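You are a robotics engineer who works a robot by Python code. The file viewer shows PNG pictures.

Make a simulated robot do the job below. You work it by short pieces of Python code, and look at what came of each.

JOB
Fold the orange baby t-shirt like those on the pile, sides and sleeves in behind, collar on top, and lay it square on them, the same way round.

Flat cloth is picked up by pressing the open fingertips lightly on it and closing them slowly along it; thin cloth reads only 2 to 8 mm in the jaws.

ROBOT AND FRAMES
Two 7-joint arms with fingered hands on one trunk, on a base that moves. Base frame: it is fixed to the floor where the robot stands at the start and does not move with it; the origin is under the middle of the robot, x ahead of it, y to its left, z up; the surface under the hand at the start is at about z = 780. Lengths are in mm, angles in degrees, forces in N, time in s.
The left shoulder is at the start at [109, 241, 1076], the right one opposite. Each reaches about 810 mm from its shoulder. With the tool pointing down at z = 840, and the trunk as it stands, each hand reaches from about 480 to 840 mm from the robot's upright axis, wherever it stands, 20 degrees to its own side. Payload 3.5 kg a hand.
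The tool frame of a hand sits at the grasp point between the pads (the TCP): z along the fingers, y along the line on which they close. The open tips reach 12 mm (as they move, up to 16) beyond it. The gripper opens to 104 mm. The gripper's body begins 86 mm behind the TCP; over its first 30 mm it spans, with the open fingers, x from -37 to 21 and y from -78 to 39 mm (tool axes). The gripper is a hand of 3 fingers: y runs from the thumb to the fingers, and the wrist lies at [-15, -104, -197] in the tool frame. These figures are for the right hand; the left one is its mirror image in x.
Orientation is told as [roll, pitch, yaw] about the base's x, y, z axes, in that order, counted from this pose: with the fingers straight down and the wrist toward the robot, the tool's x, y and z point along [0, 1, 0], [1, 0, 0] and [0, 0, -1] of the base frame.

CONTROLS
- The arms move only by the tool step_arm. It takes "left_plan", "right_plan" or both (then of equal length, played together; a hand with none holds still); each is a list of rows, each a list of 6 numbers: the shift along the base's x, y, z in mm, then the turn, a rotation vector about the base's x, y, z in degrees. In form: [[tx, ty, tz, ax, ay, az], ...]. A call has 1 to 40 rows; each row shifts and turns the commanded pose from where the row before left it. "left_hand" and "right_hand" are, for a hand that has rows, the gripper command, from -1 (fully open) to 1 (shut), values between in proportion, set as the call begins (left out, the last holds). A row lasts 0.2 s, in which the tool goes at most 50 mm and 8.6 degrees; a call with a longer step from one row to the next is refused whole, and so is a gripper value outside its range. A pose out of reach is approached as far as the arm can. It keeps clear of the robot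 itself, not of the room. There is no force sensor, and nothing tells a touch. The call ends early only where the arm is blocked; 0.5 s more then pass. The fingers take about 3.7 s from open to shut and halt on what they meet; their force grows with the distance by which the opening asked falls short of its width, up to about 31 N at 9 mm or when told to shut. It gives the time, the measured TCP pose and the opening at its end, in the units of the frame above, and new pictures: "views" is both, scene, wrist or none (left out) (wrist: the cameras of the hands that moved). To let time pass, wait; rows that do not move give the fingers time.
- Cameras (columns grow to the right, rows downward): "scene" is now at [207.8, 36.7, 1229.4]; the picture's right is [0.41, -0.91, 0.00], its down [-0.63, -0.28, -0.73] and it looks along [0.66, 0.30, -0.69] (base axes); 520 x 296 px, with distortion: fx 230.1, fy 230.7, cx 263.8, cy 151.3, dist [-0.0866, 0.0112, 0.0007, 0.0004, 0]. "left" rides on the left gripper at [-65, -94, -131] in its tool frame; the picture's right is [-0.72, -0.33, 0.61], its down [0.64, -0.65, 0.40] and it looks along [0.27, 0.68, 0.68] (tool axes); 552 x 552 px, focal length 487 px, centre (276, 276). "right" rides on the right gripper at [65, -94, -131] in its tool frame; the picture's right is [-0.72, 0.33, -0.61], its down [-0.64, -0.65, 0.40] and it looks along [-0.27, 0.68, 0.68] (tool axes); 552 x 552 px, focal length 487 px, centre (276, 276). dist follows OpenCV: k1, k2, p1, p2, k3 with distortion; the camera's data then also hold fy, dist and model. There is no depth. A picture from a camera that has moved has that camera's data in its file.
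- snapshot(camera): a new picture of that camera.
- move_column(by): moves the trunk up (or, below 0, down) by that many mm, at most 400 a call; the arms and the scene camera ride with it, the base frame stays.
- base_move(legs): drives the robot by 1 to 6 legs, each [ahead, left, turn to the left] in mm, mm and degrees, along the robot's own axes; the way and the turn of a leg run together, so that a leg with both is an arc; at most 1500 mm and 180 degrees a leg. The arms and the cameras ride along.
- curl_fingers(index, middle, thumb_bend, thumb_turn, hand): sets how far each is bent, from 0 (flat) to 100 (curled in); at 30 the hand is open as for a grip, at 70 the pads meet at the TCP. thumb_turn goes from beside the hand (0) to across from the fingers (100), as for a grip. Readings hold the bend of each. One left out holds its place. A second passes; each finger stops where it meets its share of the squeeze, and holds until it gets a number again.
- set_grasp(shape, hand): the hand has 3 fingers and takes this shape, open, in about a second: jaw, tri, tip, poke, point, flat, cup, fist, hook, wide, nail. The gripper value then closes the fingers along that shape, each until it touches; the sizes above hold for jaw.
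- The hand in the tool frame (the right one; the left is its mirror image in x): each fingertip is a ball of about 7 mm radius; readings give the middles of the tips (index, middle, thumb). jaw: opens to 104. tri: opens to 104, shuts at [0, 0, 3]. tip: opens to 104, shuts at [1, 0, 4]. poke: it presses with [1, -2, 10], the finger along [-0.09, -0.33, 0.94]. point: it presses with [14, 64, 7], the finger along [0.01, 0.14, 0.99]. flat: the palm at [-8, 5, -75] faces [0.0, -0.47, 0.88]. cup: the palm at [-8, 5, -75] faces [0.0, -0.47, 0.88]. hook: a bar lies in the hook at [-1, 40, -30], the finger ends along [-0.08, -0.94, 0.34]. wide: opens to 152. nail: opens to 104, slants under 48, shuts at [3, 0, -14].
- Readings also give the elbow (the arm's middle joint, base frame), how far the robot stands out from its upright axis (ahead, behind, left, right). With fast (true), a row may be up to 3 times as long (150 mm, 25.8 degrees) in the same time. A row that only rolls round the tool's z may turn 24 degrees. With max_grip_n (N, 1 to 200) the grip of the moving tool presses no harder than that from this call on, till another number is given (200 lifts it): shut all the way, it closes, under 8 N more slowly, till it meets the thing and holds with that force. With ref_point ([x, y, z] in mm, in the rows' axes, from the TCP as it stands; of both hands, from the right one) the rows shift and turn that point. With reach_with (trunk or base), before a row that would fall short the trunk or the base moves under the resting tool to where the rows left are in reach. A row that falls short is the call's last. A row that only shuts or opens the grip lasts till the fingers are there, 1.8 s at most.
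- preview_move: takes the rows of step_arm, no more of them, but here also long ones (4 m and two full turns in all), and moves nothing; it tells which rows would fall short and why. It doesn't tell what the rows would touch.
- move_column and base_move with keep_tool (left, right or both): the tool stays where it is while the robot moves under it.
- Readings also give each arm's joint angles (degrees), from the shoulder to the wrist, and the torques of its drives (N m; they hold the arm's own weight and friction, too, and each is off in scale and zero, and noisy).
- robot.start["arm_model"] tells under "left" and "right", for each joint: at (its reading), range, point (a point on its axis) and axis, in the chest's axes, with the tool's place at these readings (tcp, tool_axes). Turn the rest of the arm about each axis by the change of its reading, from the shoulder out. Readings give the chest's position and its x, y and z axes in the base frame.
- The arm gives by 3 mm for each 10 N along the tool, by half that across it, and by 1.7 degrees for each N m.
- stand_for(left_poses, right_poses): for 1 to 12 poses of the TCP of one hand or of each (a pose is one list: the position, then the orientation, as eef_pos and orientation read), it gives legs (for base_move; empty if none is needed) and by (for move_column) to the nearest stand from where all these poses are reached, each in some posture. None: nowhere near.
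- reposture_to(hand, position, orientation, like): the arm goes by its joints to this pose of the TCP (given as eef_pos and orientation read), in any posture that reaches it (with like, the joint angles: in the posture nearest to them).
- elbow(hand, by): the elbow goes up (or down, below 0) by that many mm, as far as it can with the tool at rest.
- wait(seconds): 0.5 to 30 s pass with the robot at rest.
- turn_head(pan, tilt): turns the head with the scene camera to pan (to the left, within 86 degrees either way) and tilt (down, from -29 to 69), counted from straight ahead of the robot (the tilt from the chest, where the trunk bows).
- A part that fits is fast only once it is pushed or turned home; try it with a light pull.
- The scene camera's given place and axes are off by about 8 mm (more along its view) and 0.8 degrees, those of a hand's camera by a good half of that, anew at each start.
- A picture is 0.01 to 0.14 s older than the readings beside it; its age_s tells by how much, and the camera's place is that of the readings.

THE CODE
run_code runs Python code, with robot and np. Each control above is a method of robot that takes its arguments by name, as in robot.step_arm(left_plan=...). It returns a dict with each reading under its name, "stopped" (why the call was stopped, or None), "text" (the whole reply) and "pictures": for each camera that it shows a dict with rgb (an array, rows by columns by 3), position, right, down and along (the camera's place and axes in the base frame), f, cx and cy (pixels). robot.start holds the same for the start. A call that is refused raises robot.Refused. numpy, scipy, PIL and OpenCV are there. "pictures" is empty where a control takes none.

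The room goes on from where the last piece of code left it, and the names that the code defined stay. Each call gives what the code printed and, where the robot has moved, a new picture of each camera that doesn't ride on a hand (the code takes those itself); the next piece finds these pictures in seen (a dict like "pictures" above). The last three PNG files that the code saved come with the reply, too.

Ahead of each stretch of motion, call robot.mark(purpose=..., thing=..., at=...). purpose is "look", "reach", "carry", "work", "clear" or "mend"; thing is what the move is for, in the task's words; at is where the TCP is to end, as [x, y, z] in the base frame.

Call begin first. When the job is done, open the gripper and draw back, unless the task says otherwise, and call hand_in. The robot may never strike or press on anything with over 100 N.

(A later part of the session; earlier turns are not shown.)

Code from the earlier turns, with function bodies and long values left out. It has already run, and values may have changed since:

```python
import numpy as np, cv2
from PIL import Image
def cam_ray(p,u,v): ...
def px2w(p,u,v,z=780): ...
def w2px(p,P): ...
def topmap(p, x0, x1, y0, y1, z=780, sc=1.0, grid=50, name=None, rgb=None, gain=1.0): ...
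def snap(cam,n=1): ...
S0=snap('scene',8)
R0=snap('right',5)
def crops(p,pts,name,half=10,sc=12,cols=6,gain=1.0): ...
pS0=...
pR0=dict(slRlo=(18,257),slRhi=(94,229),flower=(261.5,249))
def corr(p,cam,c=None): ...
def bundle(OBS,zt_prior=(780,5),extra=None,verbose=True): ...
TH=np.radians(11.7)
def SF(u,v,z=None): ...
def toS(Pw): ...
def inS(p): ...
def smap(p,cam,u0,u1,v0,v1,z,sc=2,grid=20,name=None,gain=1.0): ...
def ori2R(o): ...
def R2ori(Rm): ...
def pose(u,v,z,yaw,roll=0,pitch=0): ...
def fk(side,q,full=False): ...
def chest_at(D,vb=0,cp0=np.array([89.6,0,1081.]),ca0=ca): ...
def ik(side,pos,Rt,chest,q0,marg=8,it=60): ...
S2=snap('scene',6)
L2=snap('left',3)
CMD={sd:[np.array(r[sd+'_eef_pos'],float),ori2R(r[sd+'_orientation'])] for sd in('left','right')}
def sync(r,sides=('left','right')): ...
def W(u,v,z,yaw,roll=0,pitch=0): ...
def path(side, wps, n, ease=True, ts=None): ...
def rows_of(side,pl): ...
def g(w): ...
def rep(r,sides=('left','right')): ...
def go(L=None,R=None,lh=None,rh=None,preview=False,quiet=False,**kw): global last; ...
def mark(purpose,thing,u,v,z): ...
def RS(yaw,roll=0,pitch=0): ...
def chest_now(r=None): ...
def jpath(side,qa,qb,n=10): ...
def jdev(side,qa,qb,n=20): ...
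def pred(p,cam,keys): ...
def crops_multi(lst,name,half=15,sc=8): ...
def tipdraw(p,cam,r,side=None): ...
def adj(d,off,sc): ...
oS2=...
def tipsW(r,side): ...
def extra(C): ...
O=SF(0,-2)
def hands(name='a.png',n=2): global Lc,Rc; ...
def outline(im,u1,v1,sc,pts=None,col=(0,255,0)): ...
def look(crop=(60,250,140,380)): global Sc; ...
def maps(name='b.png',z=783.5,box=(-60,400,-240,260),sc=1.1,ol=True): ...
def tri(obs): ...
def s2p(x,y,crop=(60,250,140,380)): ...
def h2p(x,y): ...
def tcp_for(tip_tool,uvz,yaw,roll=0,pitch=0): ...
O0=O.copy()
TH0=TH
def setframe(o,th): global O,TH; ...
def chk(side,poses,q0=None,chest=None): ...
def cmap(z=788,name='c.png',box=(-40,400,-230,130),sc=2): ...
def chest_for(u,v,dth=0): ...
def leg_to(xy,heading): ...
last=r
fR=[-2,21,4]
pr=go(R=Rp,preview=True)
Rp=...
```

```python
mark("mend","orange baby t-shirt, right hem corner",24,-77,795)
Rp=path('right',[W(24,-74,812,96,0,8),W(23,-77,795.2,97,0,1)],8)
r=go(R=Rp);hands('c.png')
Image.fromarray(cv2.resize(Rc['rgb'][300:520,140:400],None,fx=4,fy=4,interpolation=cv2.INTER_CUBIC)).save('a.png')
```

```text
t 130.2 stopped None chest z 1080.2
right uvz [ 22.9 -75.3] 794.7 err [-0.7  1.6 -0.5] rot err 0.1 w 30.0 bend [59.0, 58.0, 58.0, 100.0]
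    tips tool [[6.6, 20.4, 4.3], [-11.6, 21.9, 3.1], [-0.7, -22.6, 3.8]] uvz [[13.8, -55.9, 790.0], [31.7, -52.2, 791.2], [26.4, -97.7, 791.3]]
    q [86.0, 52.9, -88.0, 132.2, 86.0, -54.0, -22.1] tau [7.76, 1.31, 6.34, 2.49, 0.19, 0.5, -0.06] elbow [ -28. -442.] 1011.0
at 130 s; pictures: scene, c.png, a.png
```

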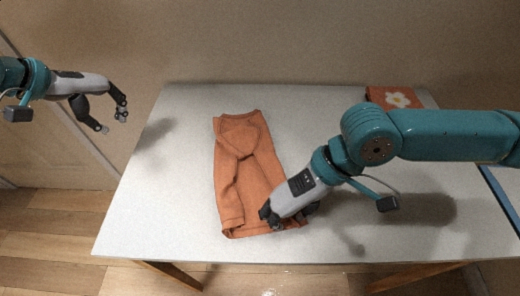

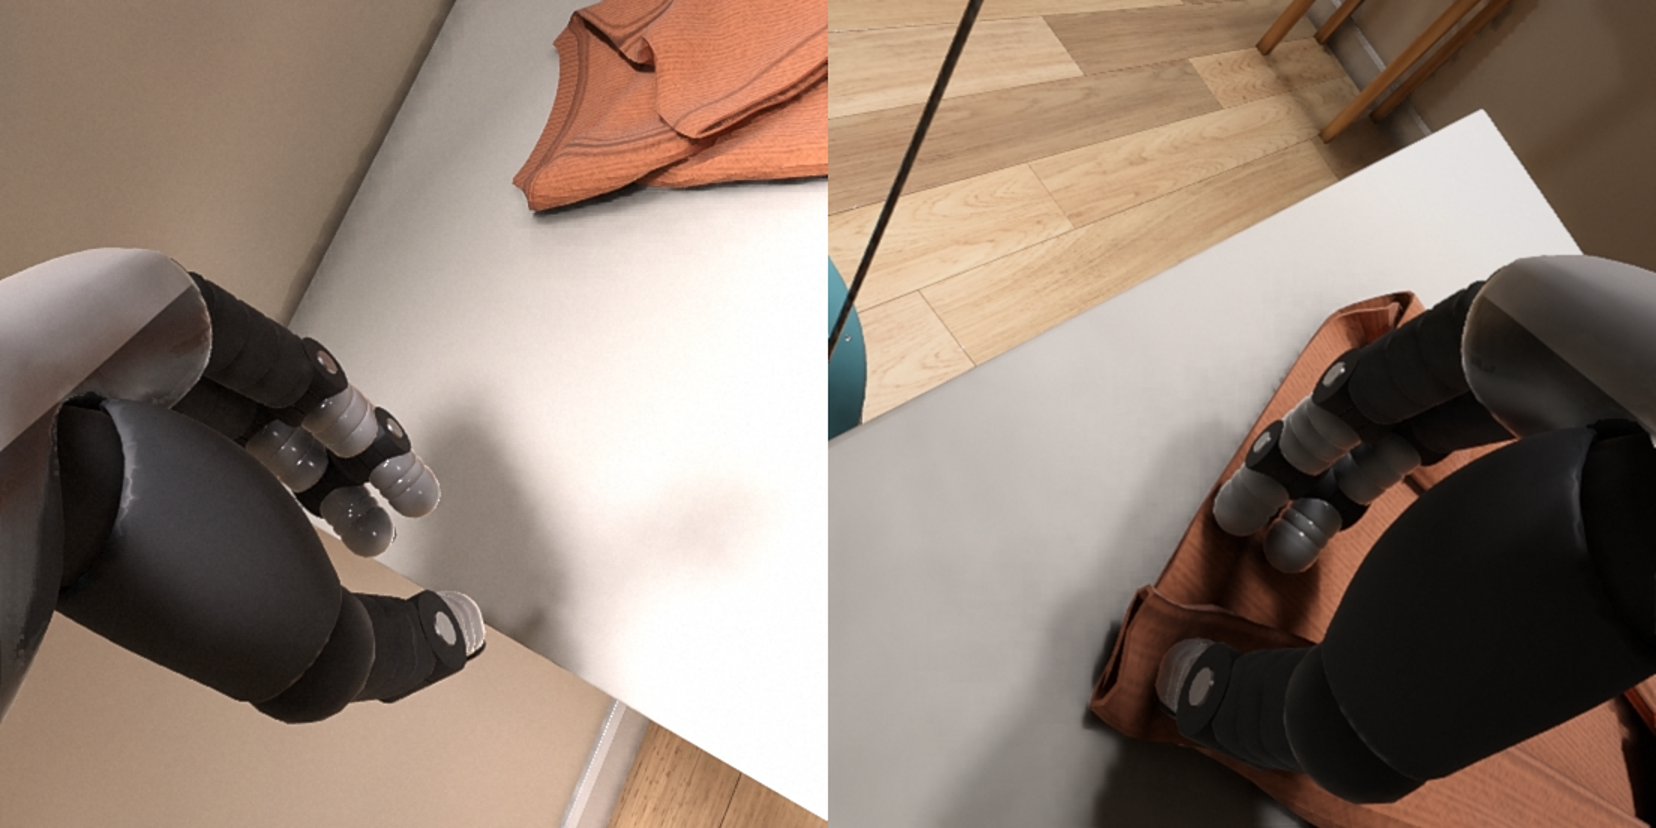

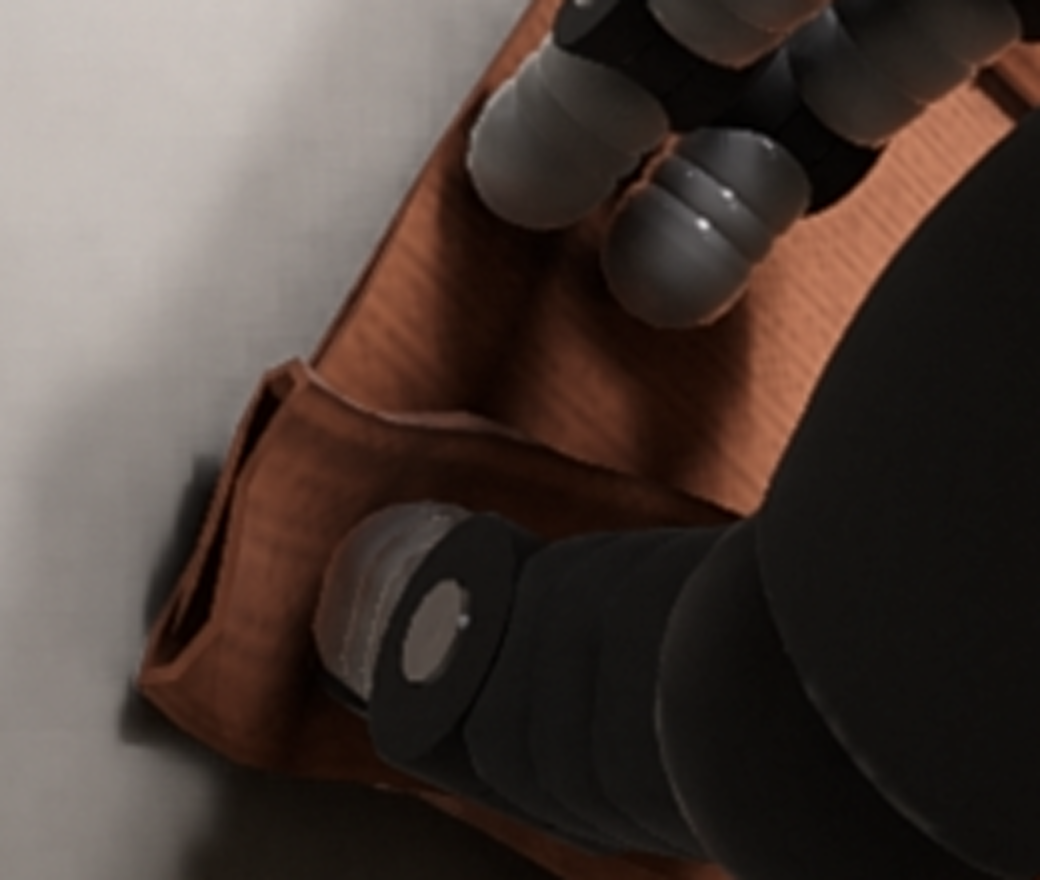

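```python
d=np.array([np.cos(np.radians(97)),np.sin(np.radians(97))])
Rp=[W(*(np.array([23,-77])-d*min((i+1)*2.7,12)),796,97,0,-1) for i in range(8)]
r=go(R=Rp,rh=1)
mark("work","orange baby t-shirt, fold right side in",24,-72,811)
r=go(R=path('right',[W(24,-84,806,96,0,3),W(24,-72,811,95,0,10)],5));hands('c.png');Sc=snap('scene',3);cmap(name='a.png')
```

```text
t 132.3 stopped None chest z 1080.2
right uvz [ 25.2 -87.6] 796.1 err [0.2 1.4 0.1] rot err 0.1 w 0.0 bend [70.0, 71.0, 70.0, 100.0]
    tips tool [[7.3, 2.9, 4.1], [-8.9, 2.9, 3.1], [0.0, -5.6, 2.8]] uvz [[17.6, -85.6, 792.0], [33.7, -83.6, 793.1], [25.9, -93.2, 793.2]]
    q [85.0, 56.5, -87.0, 132.0, 89.5, -52.5, -27.5] tau [7.71, 0.98, 5.53, 2.51, 0.36, 0.19, -0.02] elbow [ -43. -455.] 1013.0
t 133.8 stopped None chest z 1080.6
right uvz [ 24.3 -70.5] 810.4 err [-0.3  1.5 -0.6] rot err 0.1 w 0.0 bend [70.0, 71.0, 70.0, 100.0]
    tips tool [[7.3, 2.9, 4.1], [-8.9, 2.9, 3.1], [0.0, -5.6, 2.8]] uvz [[16.8, -69.0, 805.9], [33.0, -67.4, 806.8], [24.8, -76.5, 808.6]]
    q [92.8, 45.6, -89.5, 132.9, 82.6, -63.2, -8.5] tau [8.54, 0.28, 6.01, 2.24, 0.18, 0.46, 0.01] elbow [   4. -414.] 1029.0
at 134 s; pictures: scene, c.png, a.png
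```

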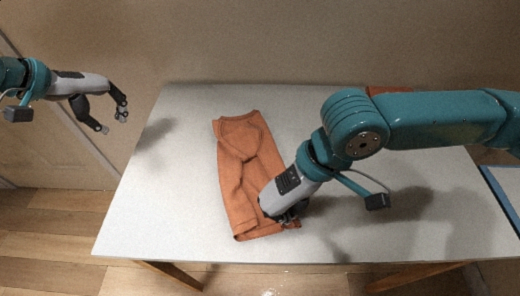

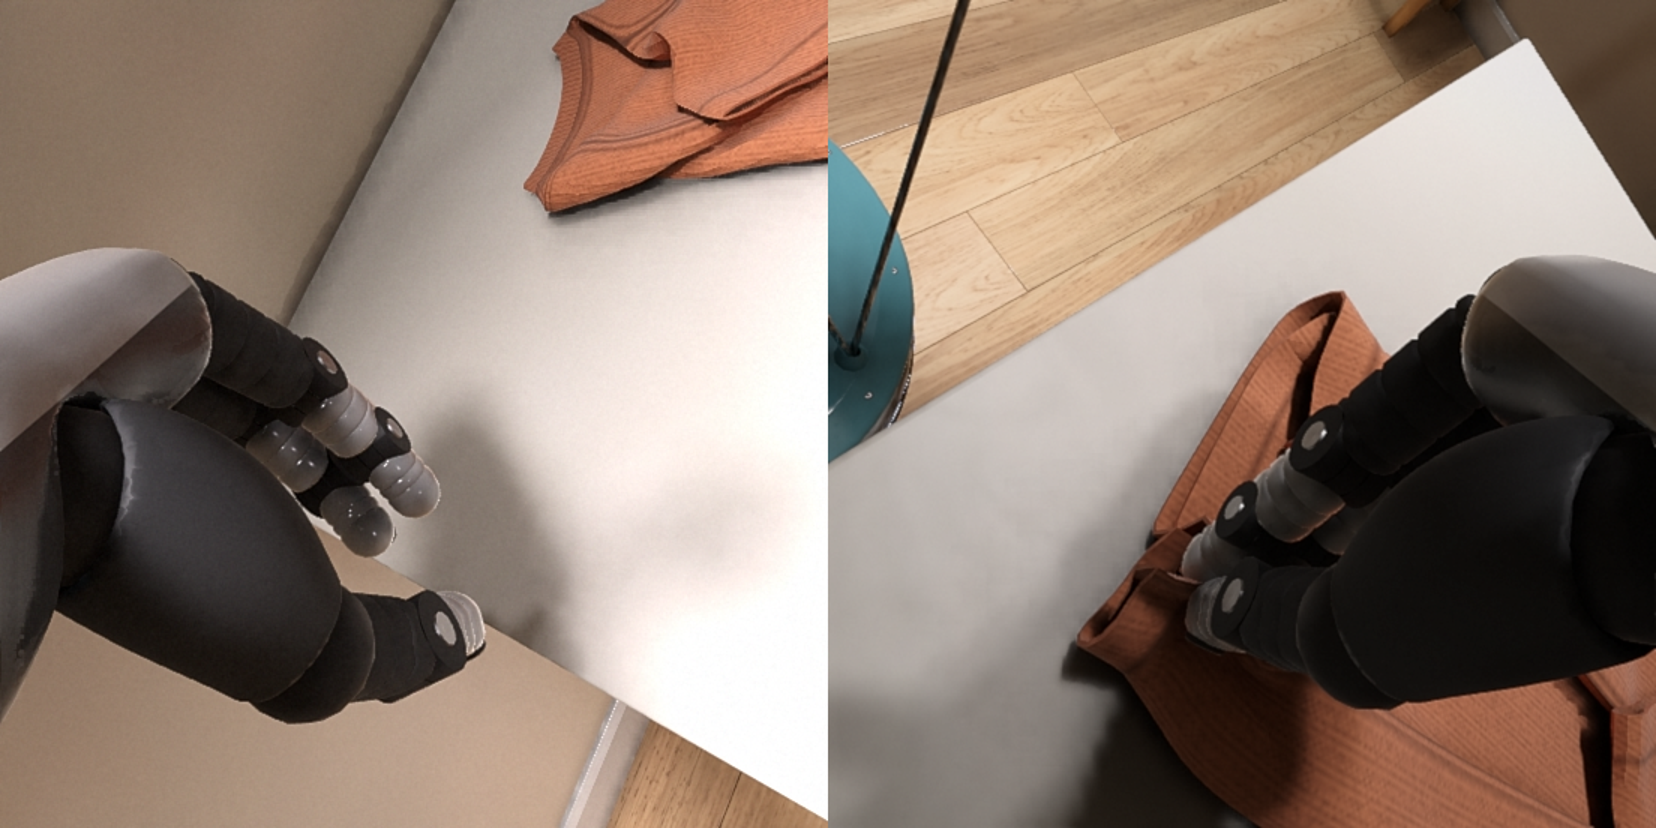

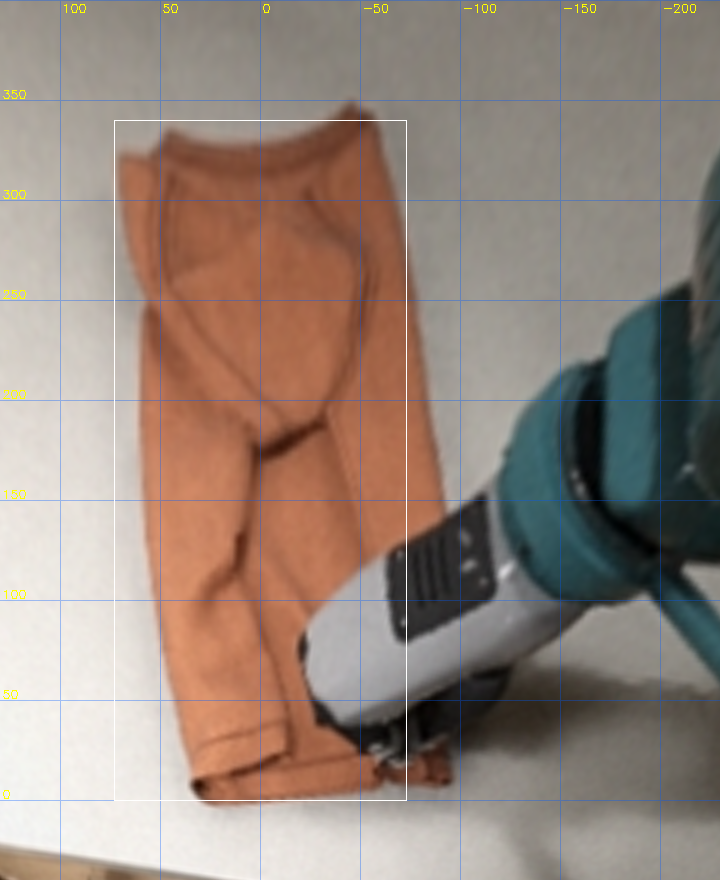

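```python
mark("mend","orange baby t-shirt, pleat at the right hem",26,-124,830)
Rp=path('right',[W(25,-92,826,94,0,0),W(27,-124,830,93,0,-8)],7)
pr=go(R=Rp,preview=True)
if 'every row is in reach' in pr['text']:
    r=go(R=Rp);hands('c.png');Sc=snap('scene',3);cmap(name='a.png')
```

```text
right_plan 7 max step 10.9 3.8
every row is in reach
right fingertips at the last pose, as now bent (base frame): [[514.0, 142.0, 826.0], [528.0, 148.0, 827.0], [524.0, 137.0, 826.0]]
t 135.6 stopped None chest z 1080.6
right uvz [  27.4 -122.7] 829.6 err [-0.2  1.4 -0.4] rot err 0.2 w 0.0 bend [70.0, 71.0, 70.0, 100.0]
    tips tool [[7.3, 2.9, 4.1], [-9.0, 2.2, 2.8], [0.0, -5.6, 2.8]] uvz [[19.9, -119.6, 826.0], [36.2, -119.6, 827.1], [27.6, -127.8, 826.0]]
    q [84.3, 69.1, -82.5, 133.5, 104.0, -48.8, -39.5] tau [7.24, 2.05, 6.27, 1.8, 0.38, 0.36, 0.12] elbow [ -96. -490.] 1033.0
at 136 s; pictures: scene, c.png, a.png
```

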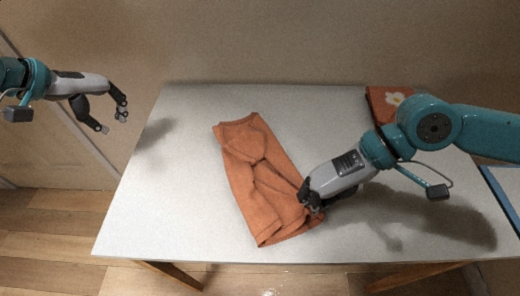

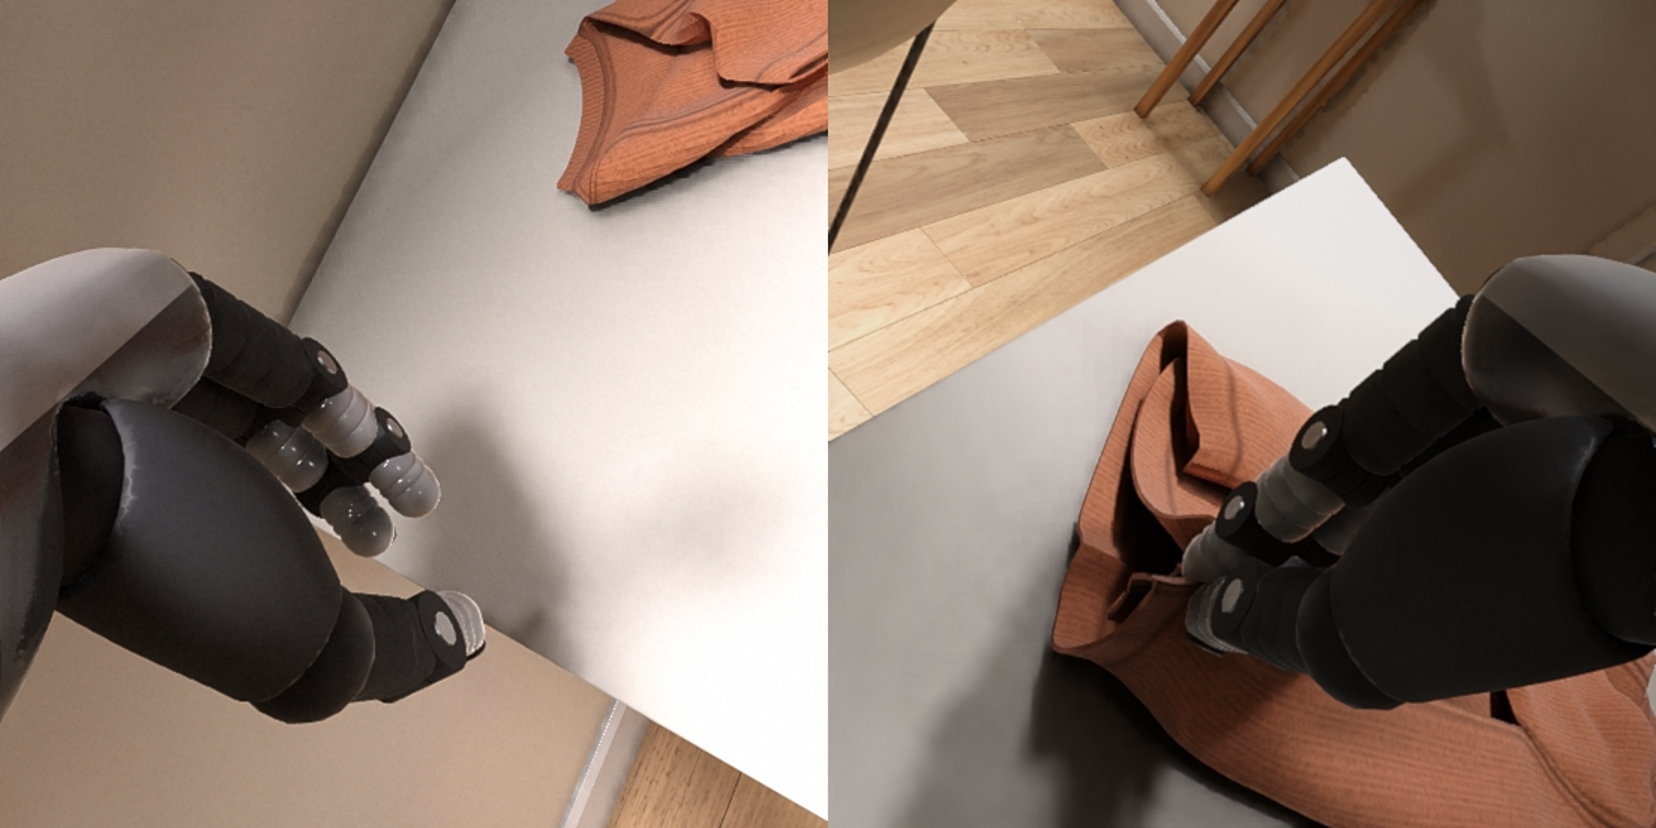

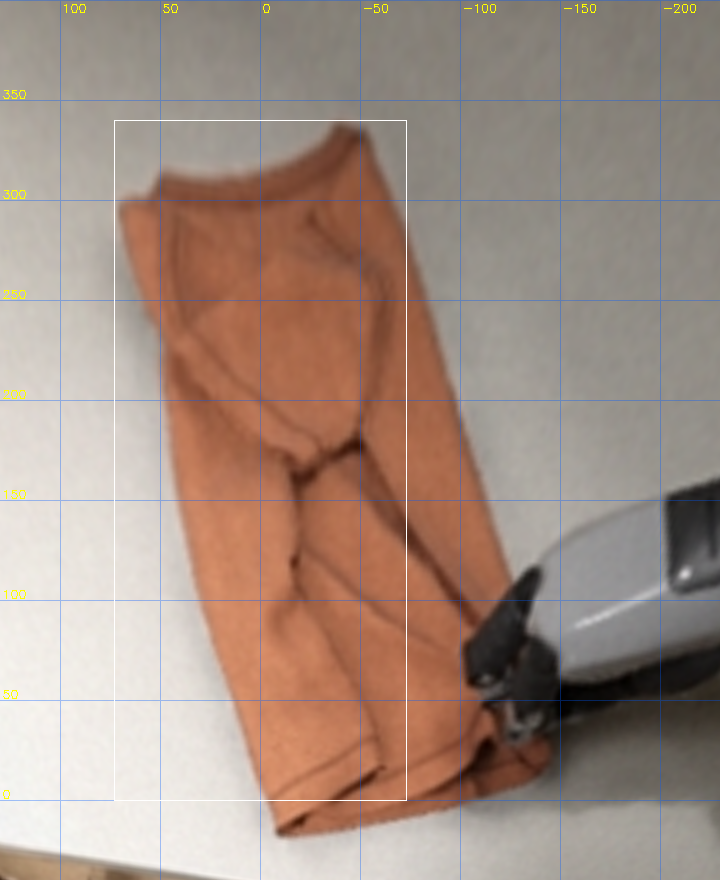

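```python
mark("work","orange baby t-shirt, fold right side in",24,-94,808)
Rp=path('right',[W(26,-108,824,99,0,14),W(23,-94,808,103,0,32)],9)
pr=go(R=Rp,preview=True)
if 'every row is in reach' in pr['text']:
    r=go(R=Rp);hands('c.png');Sc=snap('scene',3);cmap(name='a.png')
```

```text
right_plan 9 max step 5.9 6.4
every row is in reach
right fingertips at the last pose, as now bent (base frame): [[501.0, 165.0, 802.0], [514.0, 173.0, 804.0], [511.0, 163.0, 808.0]]
t 138.0 stopped None chest z 1079.9
right uvz [ 23.4 -92.4] 807.7 err [-0.2  1.6 -0.3] rot err 0.2 w 0.0 bend [70.0, 71.0, 70.0, 100.0]
    tips tool [[7.3, 2.9, 4.1], [-9.0, 2.2, 2.8], [0.0, -5.6, 2.8]] uvz [[16.2, -93.7, 802.7], [32.1, -90.0, 804.2], [24.7, -98.5, 808.3]]
    q [99.3, 31.7, -94.7, 129.9, 82.2, -82.1, -4.2] tau [9.71, 0.11, 5.57, 1.31, 0.05, 0.11, -0.01] elbow [  48. -353.] 1048.0
at 138 s; pictures: scene, c.png, a.png
```

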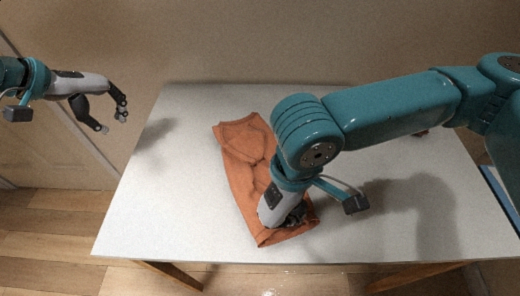

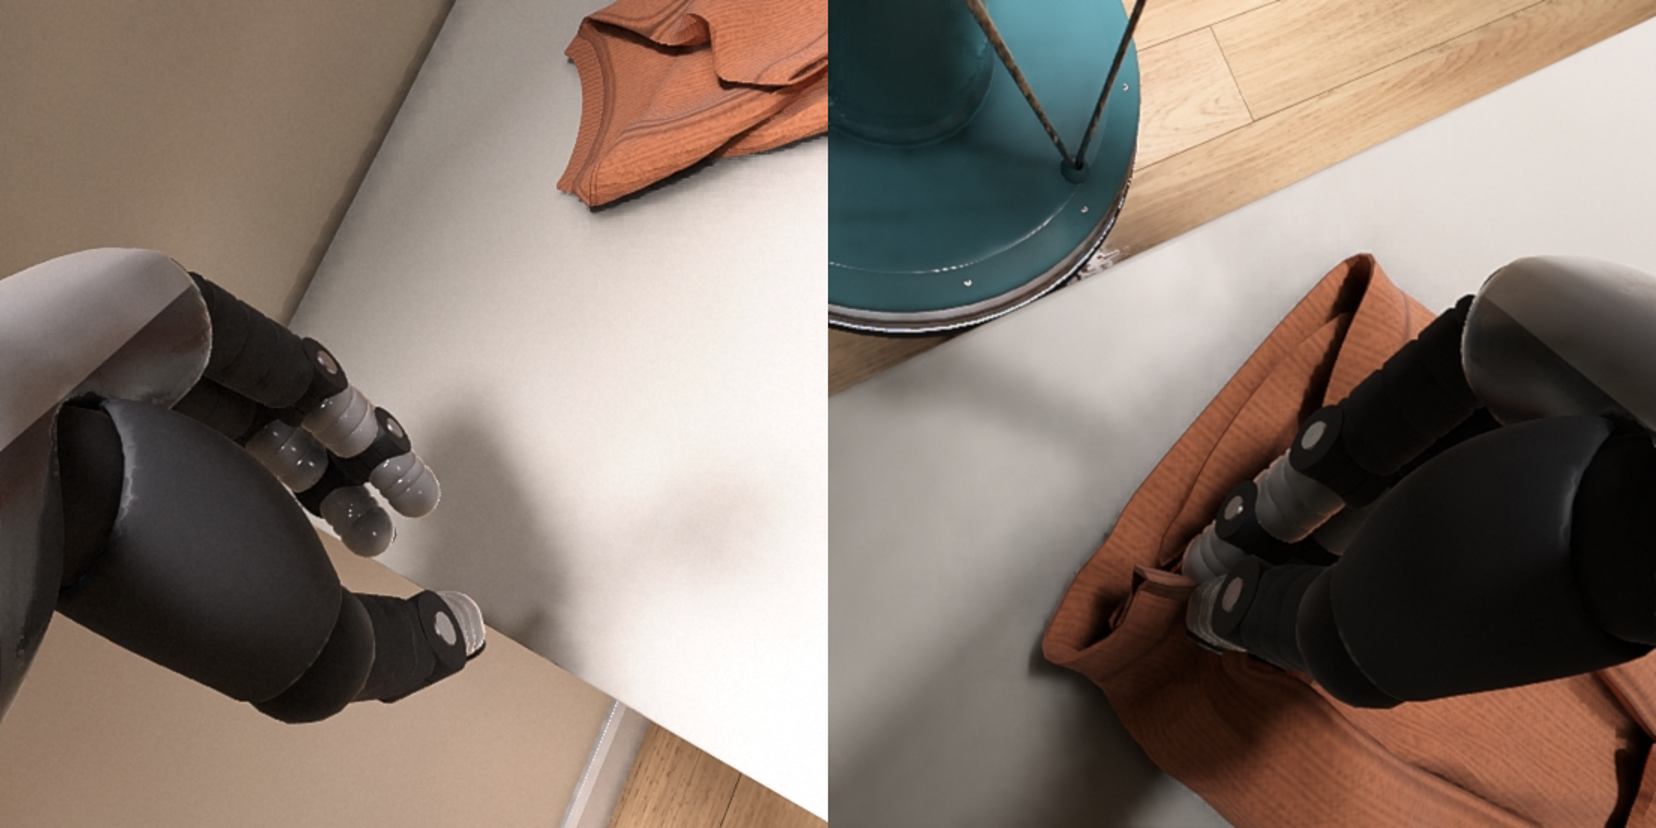

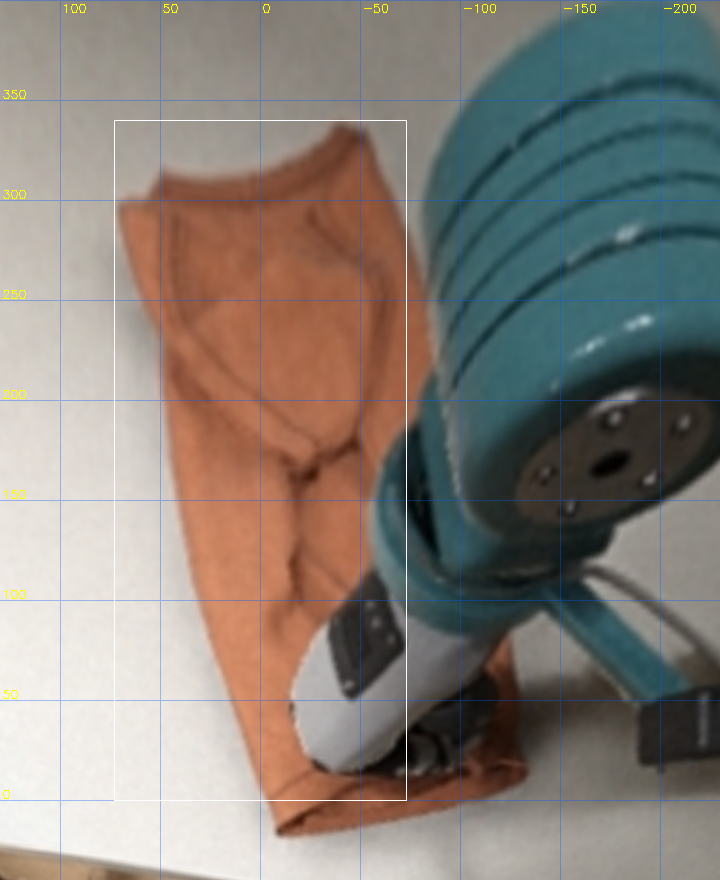

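```python
mark("clear","orange baby t-shirt, right hem corner",230,-150,880)
Rp=[W(23,-94-0.5*i,808+2.2*i,103,0,32-1.5*i) for i in(1,2,3,4)]
CMD_=list(CMD['right']);CMD['right']=list(Rp[-1]);Rp+=path('right',[W(24,-90,850,100,0,20),W(110,-130,885,82,0,8),W(230,-150,880,60,0,0)],14);CMD['right']=CMD_
pr=go(R=Rp,preview=True)
if 'every row is in reach' in pr['text']:
    r=go(R=Rp,rh=g(24));look();cmap(z=792)
```

```text
right_plan 18 max step 29.7 5.3
every row is in reach
right fingertips at the last pose, as now bent (base frame): [[714.0, 194.0, 876.0], [730.0, 191.0, 877.0], [719.0, 184.0, 877.0]]
t 142.2 stopped None chest z 1080.8
right uvz [ 230.  -148.9] 879.5 err [-0.4  1.  -0.5] rot err 0.2 w 24.3 bend [60.0, 61.0, 60.0, 100.0]
    tips tool [[6.1, 19.7, 4.0], [-11.0, 18.5, 3.6], [-0.6, -20.5, 2.7]] uvz [[234.5, -128.8, 875.4], [248.7, -138.4, 875.8], [220.2, -167.0, 876.9]]
    q [96.6, 51.1, -79.3, 100.5, 94.0, -59.5, -13.1] tau [12.18, 0.7, 7.67, 0.7, 0.13, 0.44, -0.01] elbow [ -13. -436.] 1053.0
at 142 s; pictures: scene, a.png, b.png, c.png
```

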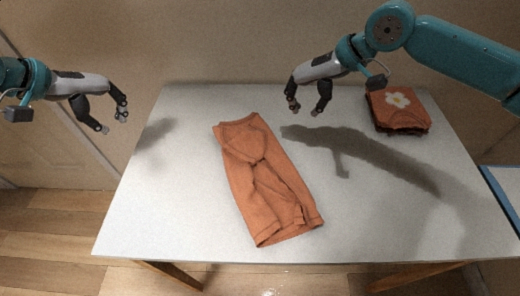

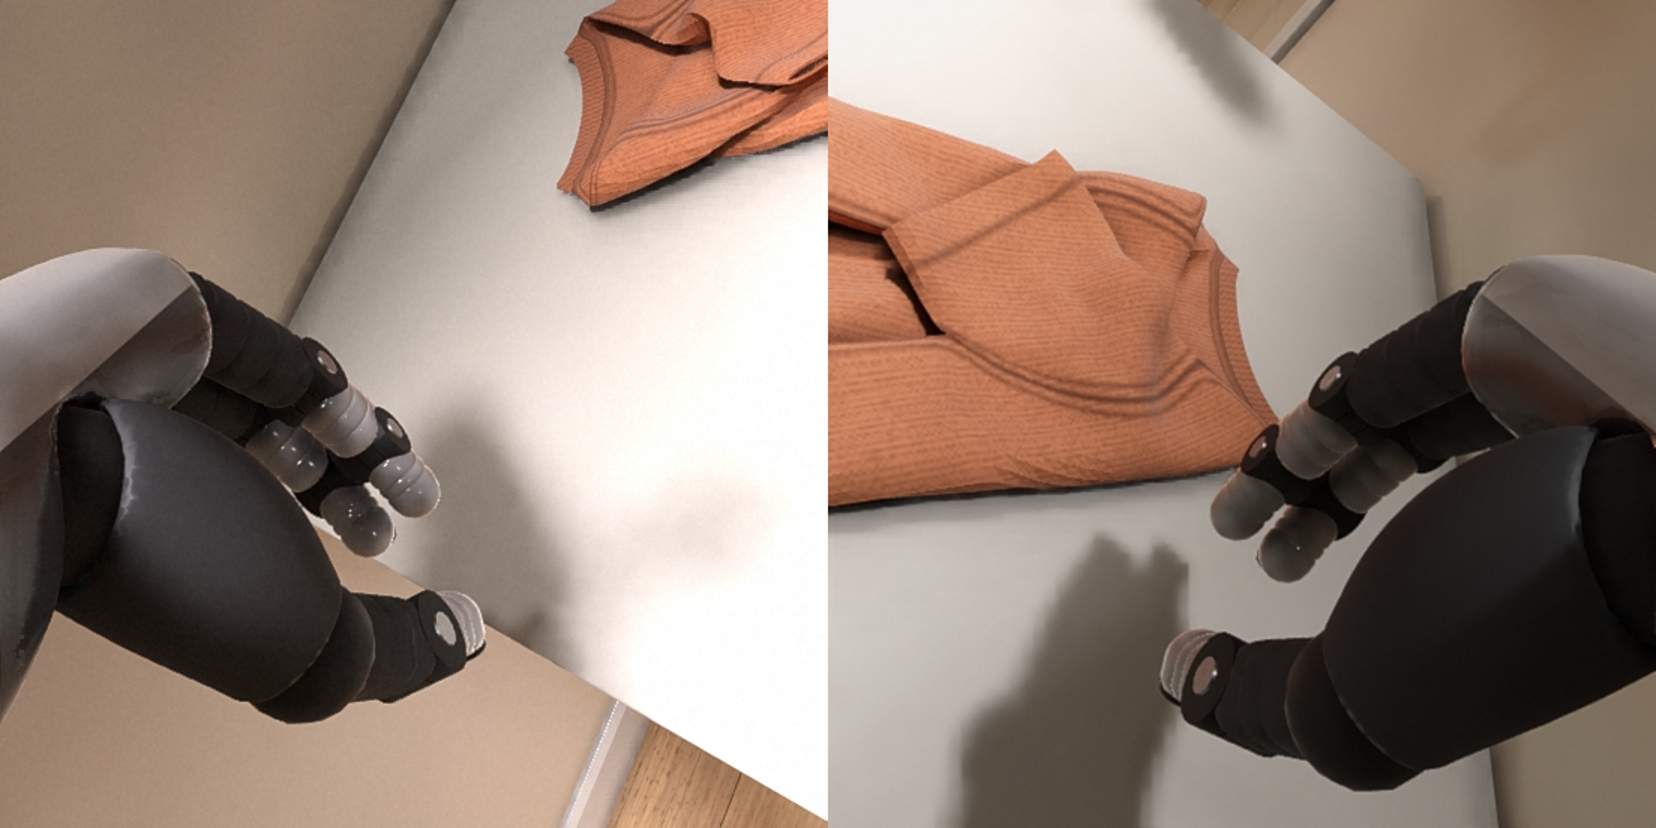

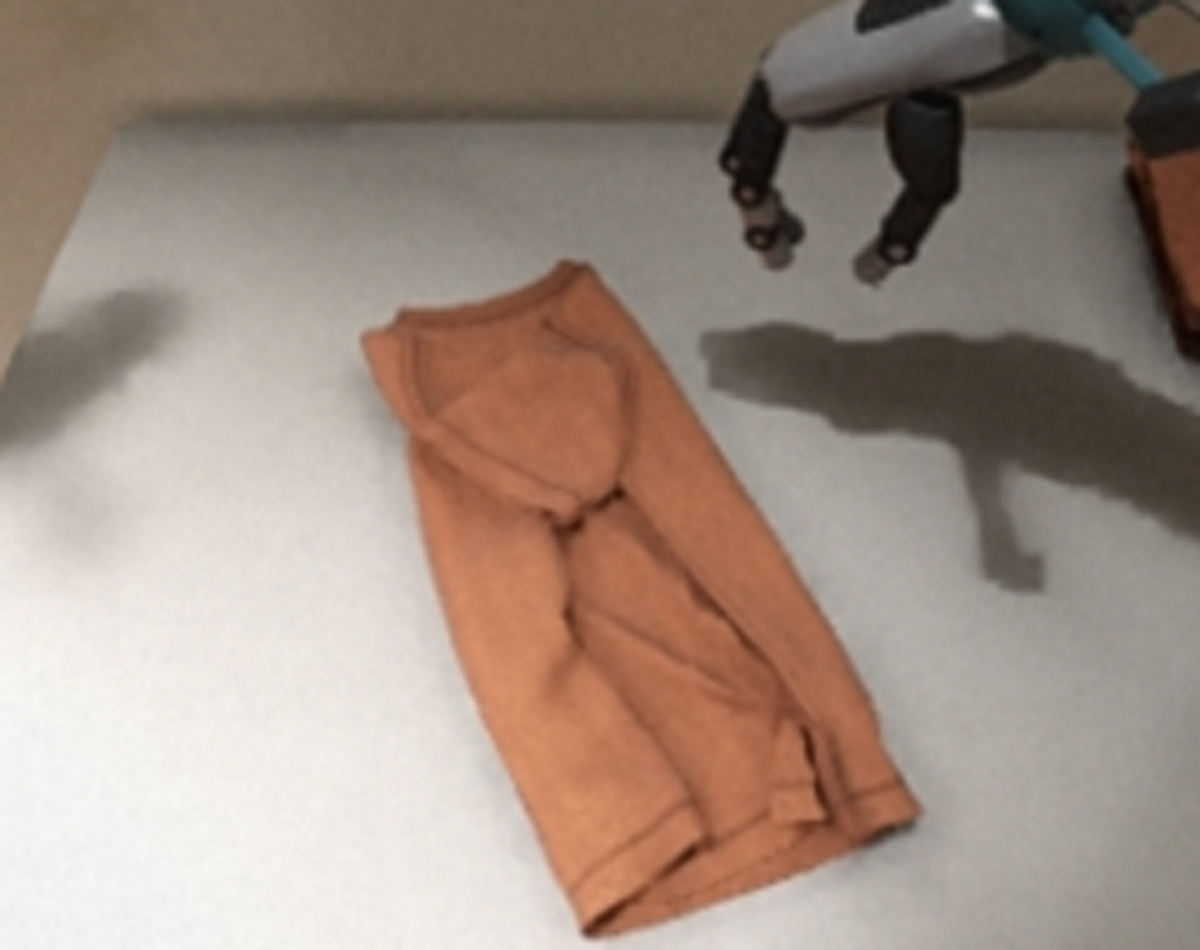

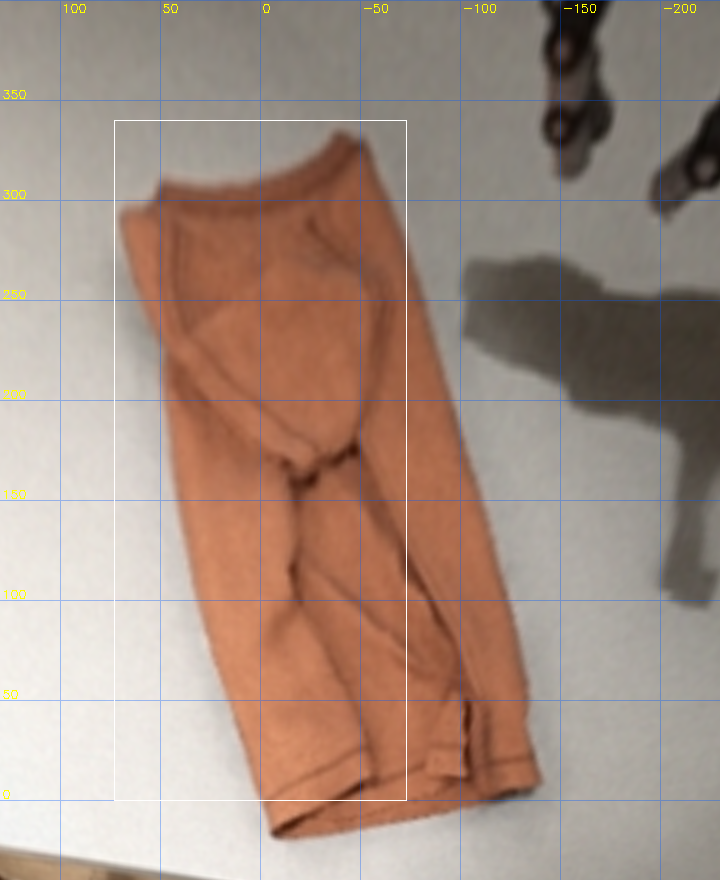

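```python
O1=O.copy();TH1=TH
o2=SF(-10,-73);TH2=TH1+np.radians(13.5)
Sc=snap('scene',8)
Image.fromarray(np.clip(cv2.resize(Sc['rgb'][:,300:],None,fx=4,fy=4,interpolation=cv2.INTER_CUBIC)*1.6,0,255).astype(np.uint8)).save('a.png')
Image.fromarray(np.hstack([np.clip(cv2.resize(S_['rgb'][:,330:],None,fx=4,fy=4,interpolation=cv2.INTER_CUBIC)*1.7,0,255).astype(np.uint8) for S_ in(S0,S2)])).save('b.png')
setframe(o2,TH2);cmap(z=792,box=(-60,400,-180,180))
```

```text
at 142 s; pictures: a.png, b.png, c.png
```

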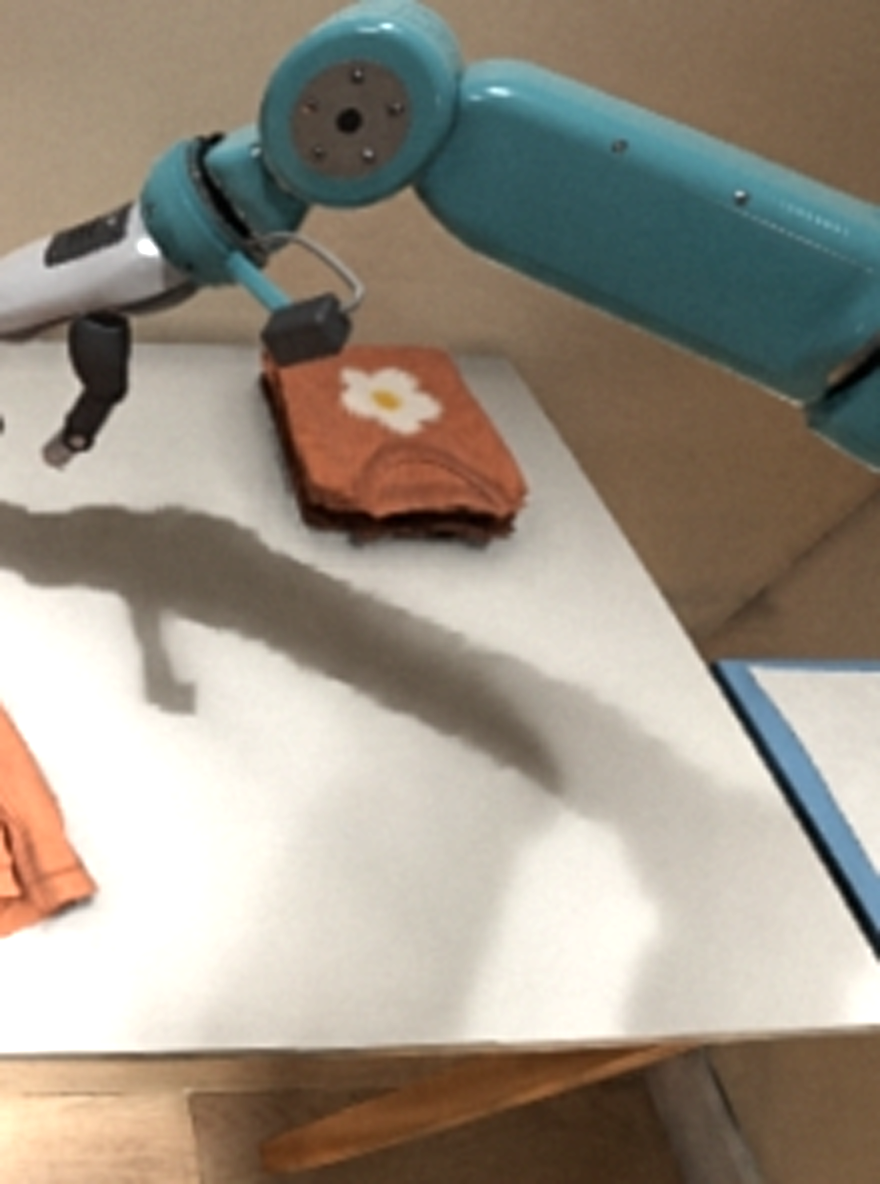

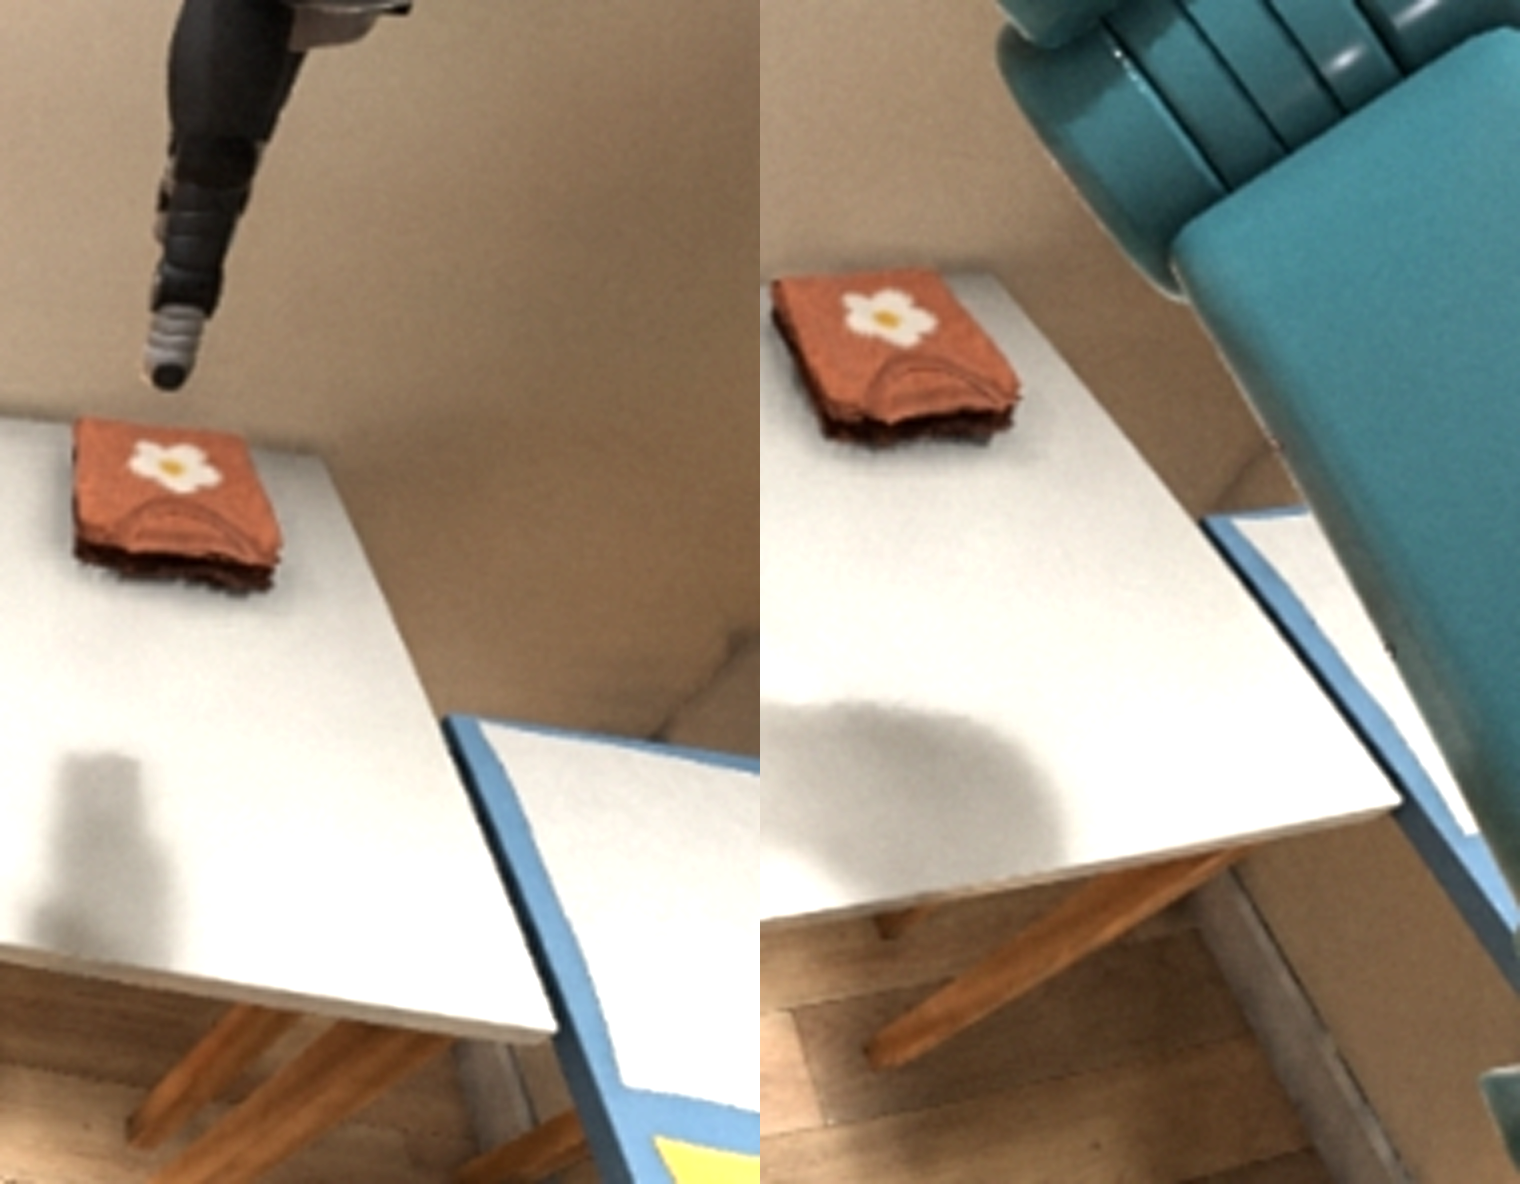

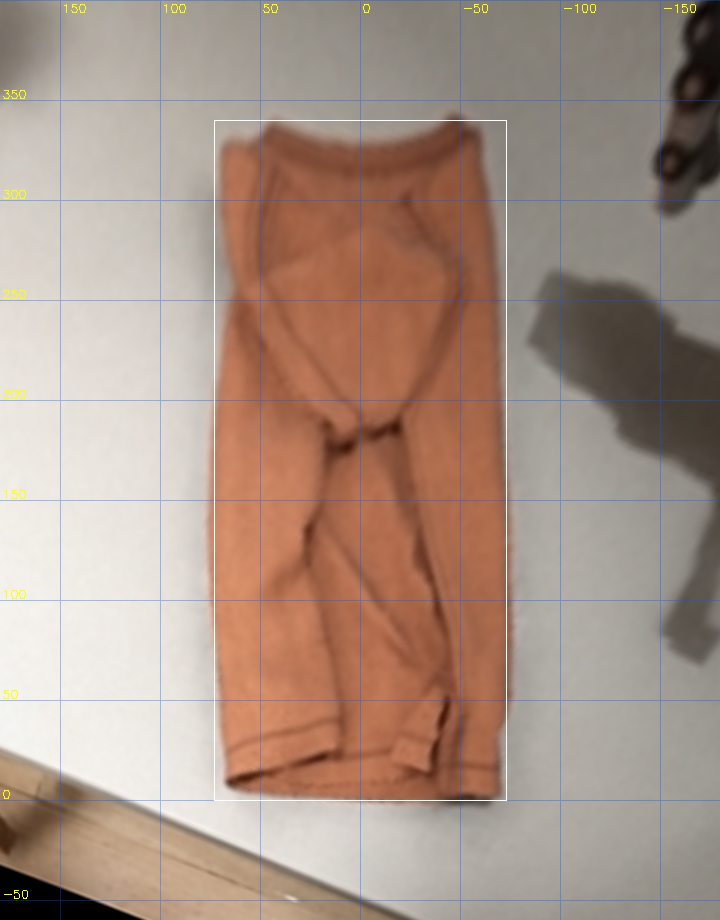

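```python
def toT(Pw):
    d=np.array(Pw)[...,:2]-O0
    return np.stack([d@np.array([np.cos(TH0),np.sin(TH0)]),d@np.array([-np.sin(TH0),np.cos(TH0)])],-1)
def T2W(u,v): return O0+u*np.array([np.cos(TH0),np.sin(TH0)])+v*np.array([-np.sin(TH0),np.cos(TH0)])
def triT(obs):
    x,e=tri(obs);return np.r_[toT(SF(x[0],x[1])),x[2]].round(0),e
q2=corr(S2,'scene');q0=corr(S0,'scene');qc=corr(Sc,'scene')
f2=lambda x,y:(330+(x-760)/4,y/4);f0=lambda x,y:(330+x/4,y/4);fc=lambda x,y:(300+x/4,y/4)
print('baseboard',toT(px2w(q2,*f2(1200,935),0)),toT(px2w(q2,*f2(1345,1184),0)),toT(px2w(qc,*fc(690,1184),0)))
print('leg foot',toT(px2w(q2,*f2(872,1062),0)),toT(px2w(qc,*fc(270,1160),0)),'blue leg',toT(px2w(q0,*f0(455,1180),0)))
print('blue corner',triT([(S0,'scene',f0(447,717)),(S2,'scene',f2(1203,518)),(Sc,'scene',fc(716,662))]))
print('blue paper corner',triT([(S0,'scene',f0(625,1086)),(S2,'scene',f2(1466,832))]))
print('flower',triT([(S0,'scene',pS0['flower']),(S2,'scene',oS2['flower']),(Sc,'scene',fc(386,398)),(R0,'right',pR0['flower'])]))
print('robot',toT(last['robot x, y, heading'][:2]))
# back wall from the left camera's picture of the skirting
qL=corr(L2,'left');print('back skirting',toT(px2w(qL,385,388,0)),toT(px2w(qL,500,300,0)))
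```

```text
baseboard [   31.20769434 -1044.15366108] [ -288.29772938 -1060.77885477] [  -84.76207651 -1053.14937983]
leg foot [ -40.83898868 -522.03109972] [ -36.5840134  -526.72727671] blue leg [  127.76689388 -1002.67531626]
blue corner (array([ 149., -572.,  775.]), [1.1, 0.7, 0.4])
blue paper corner (array([ -94., -585.,  779.]), [0.5, 0.5])
flower (array([ 340., -396.,  818.]), [0.3, 0.9, 1.1, 1.5])
robot [-363.7389454   -40.31760392]
back skirting [433.42104723 703.82890029] [439.29305613 337.93070305]
at 142 s; pictures: none, as the robot has not moved
```

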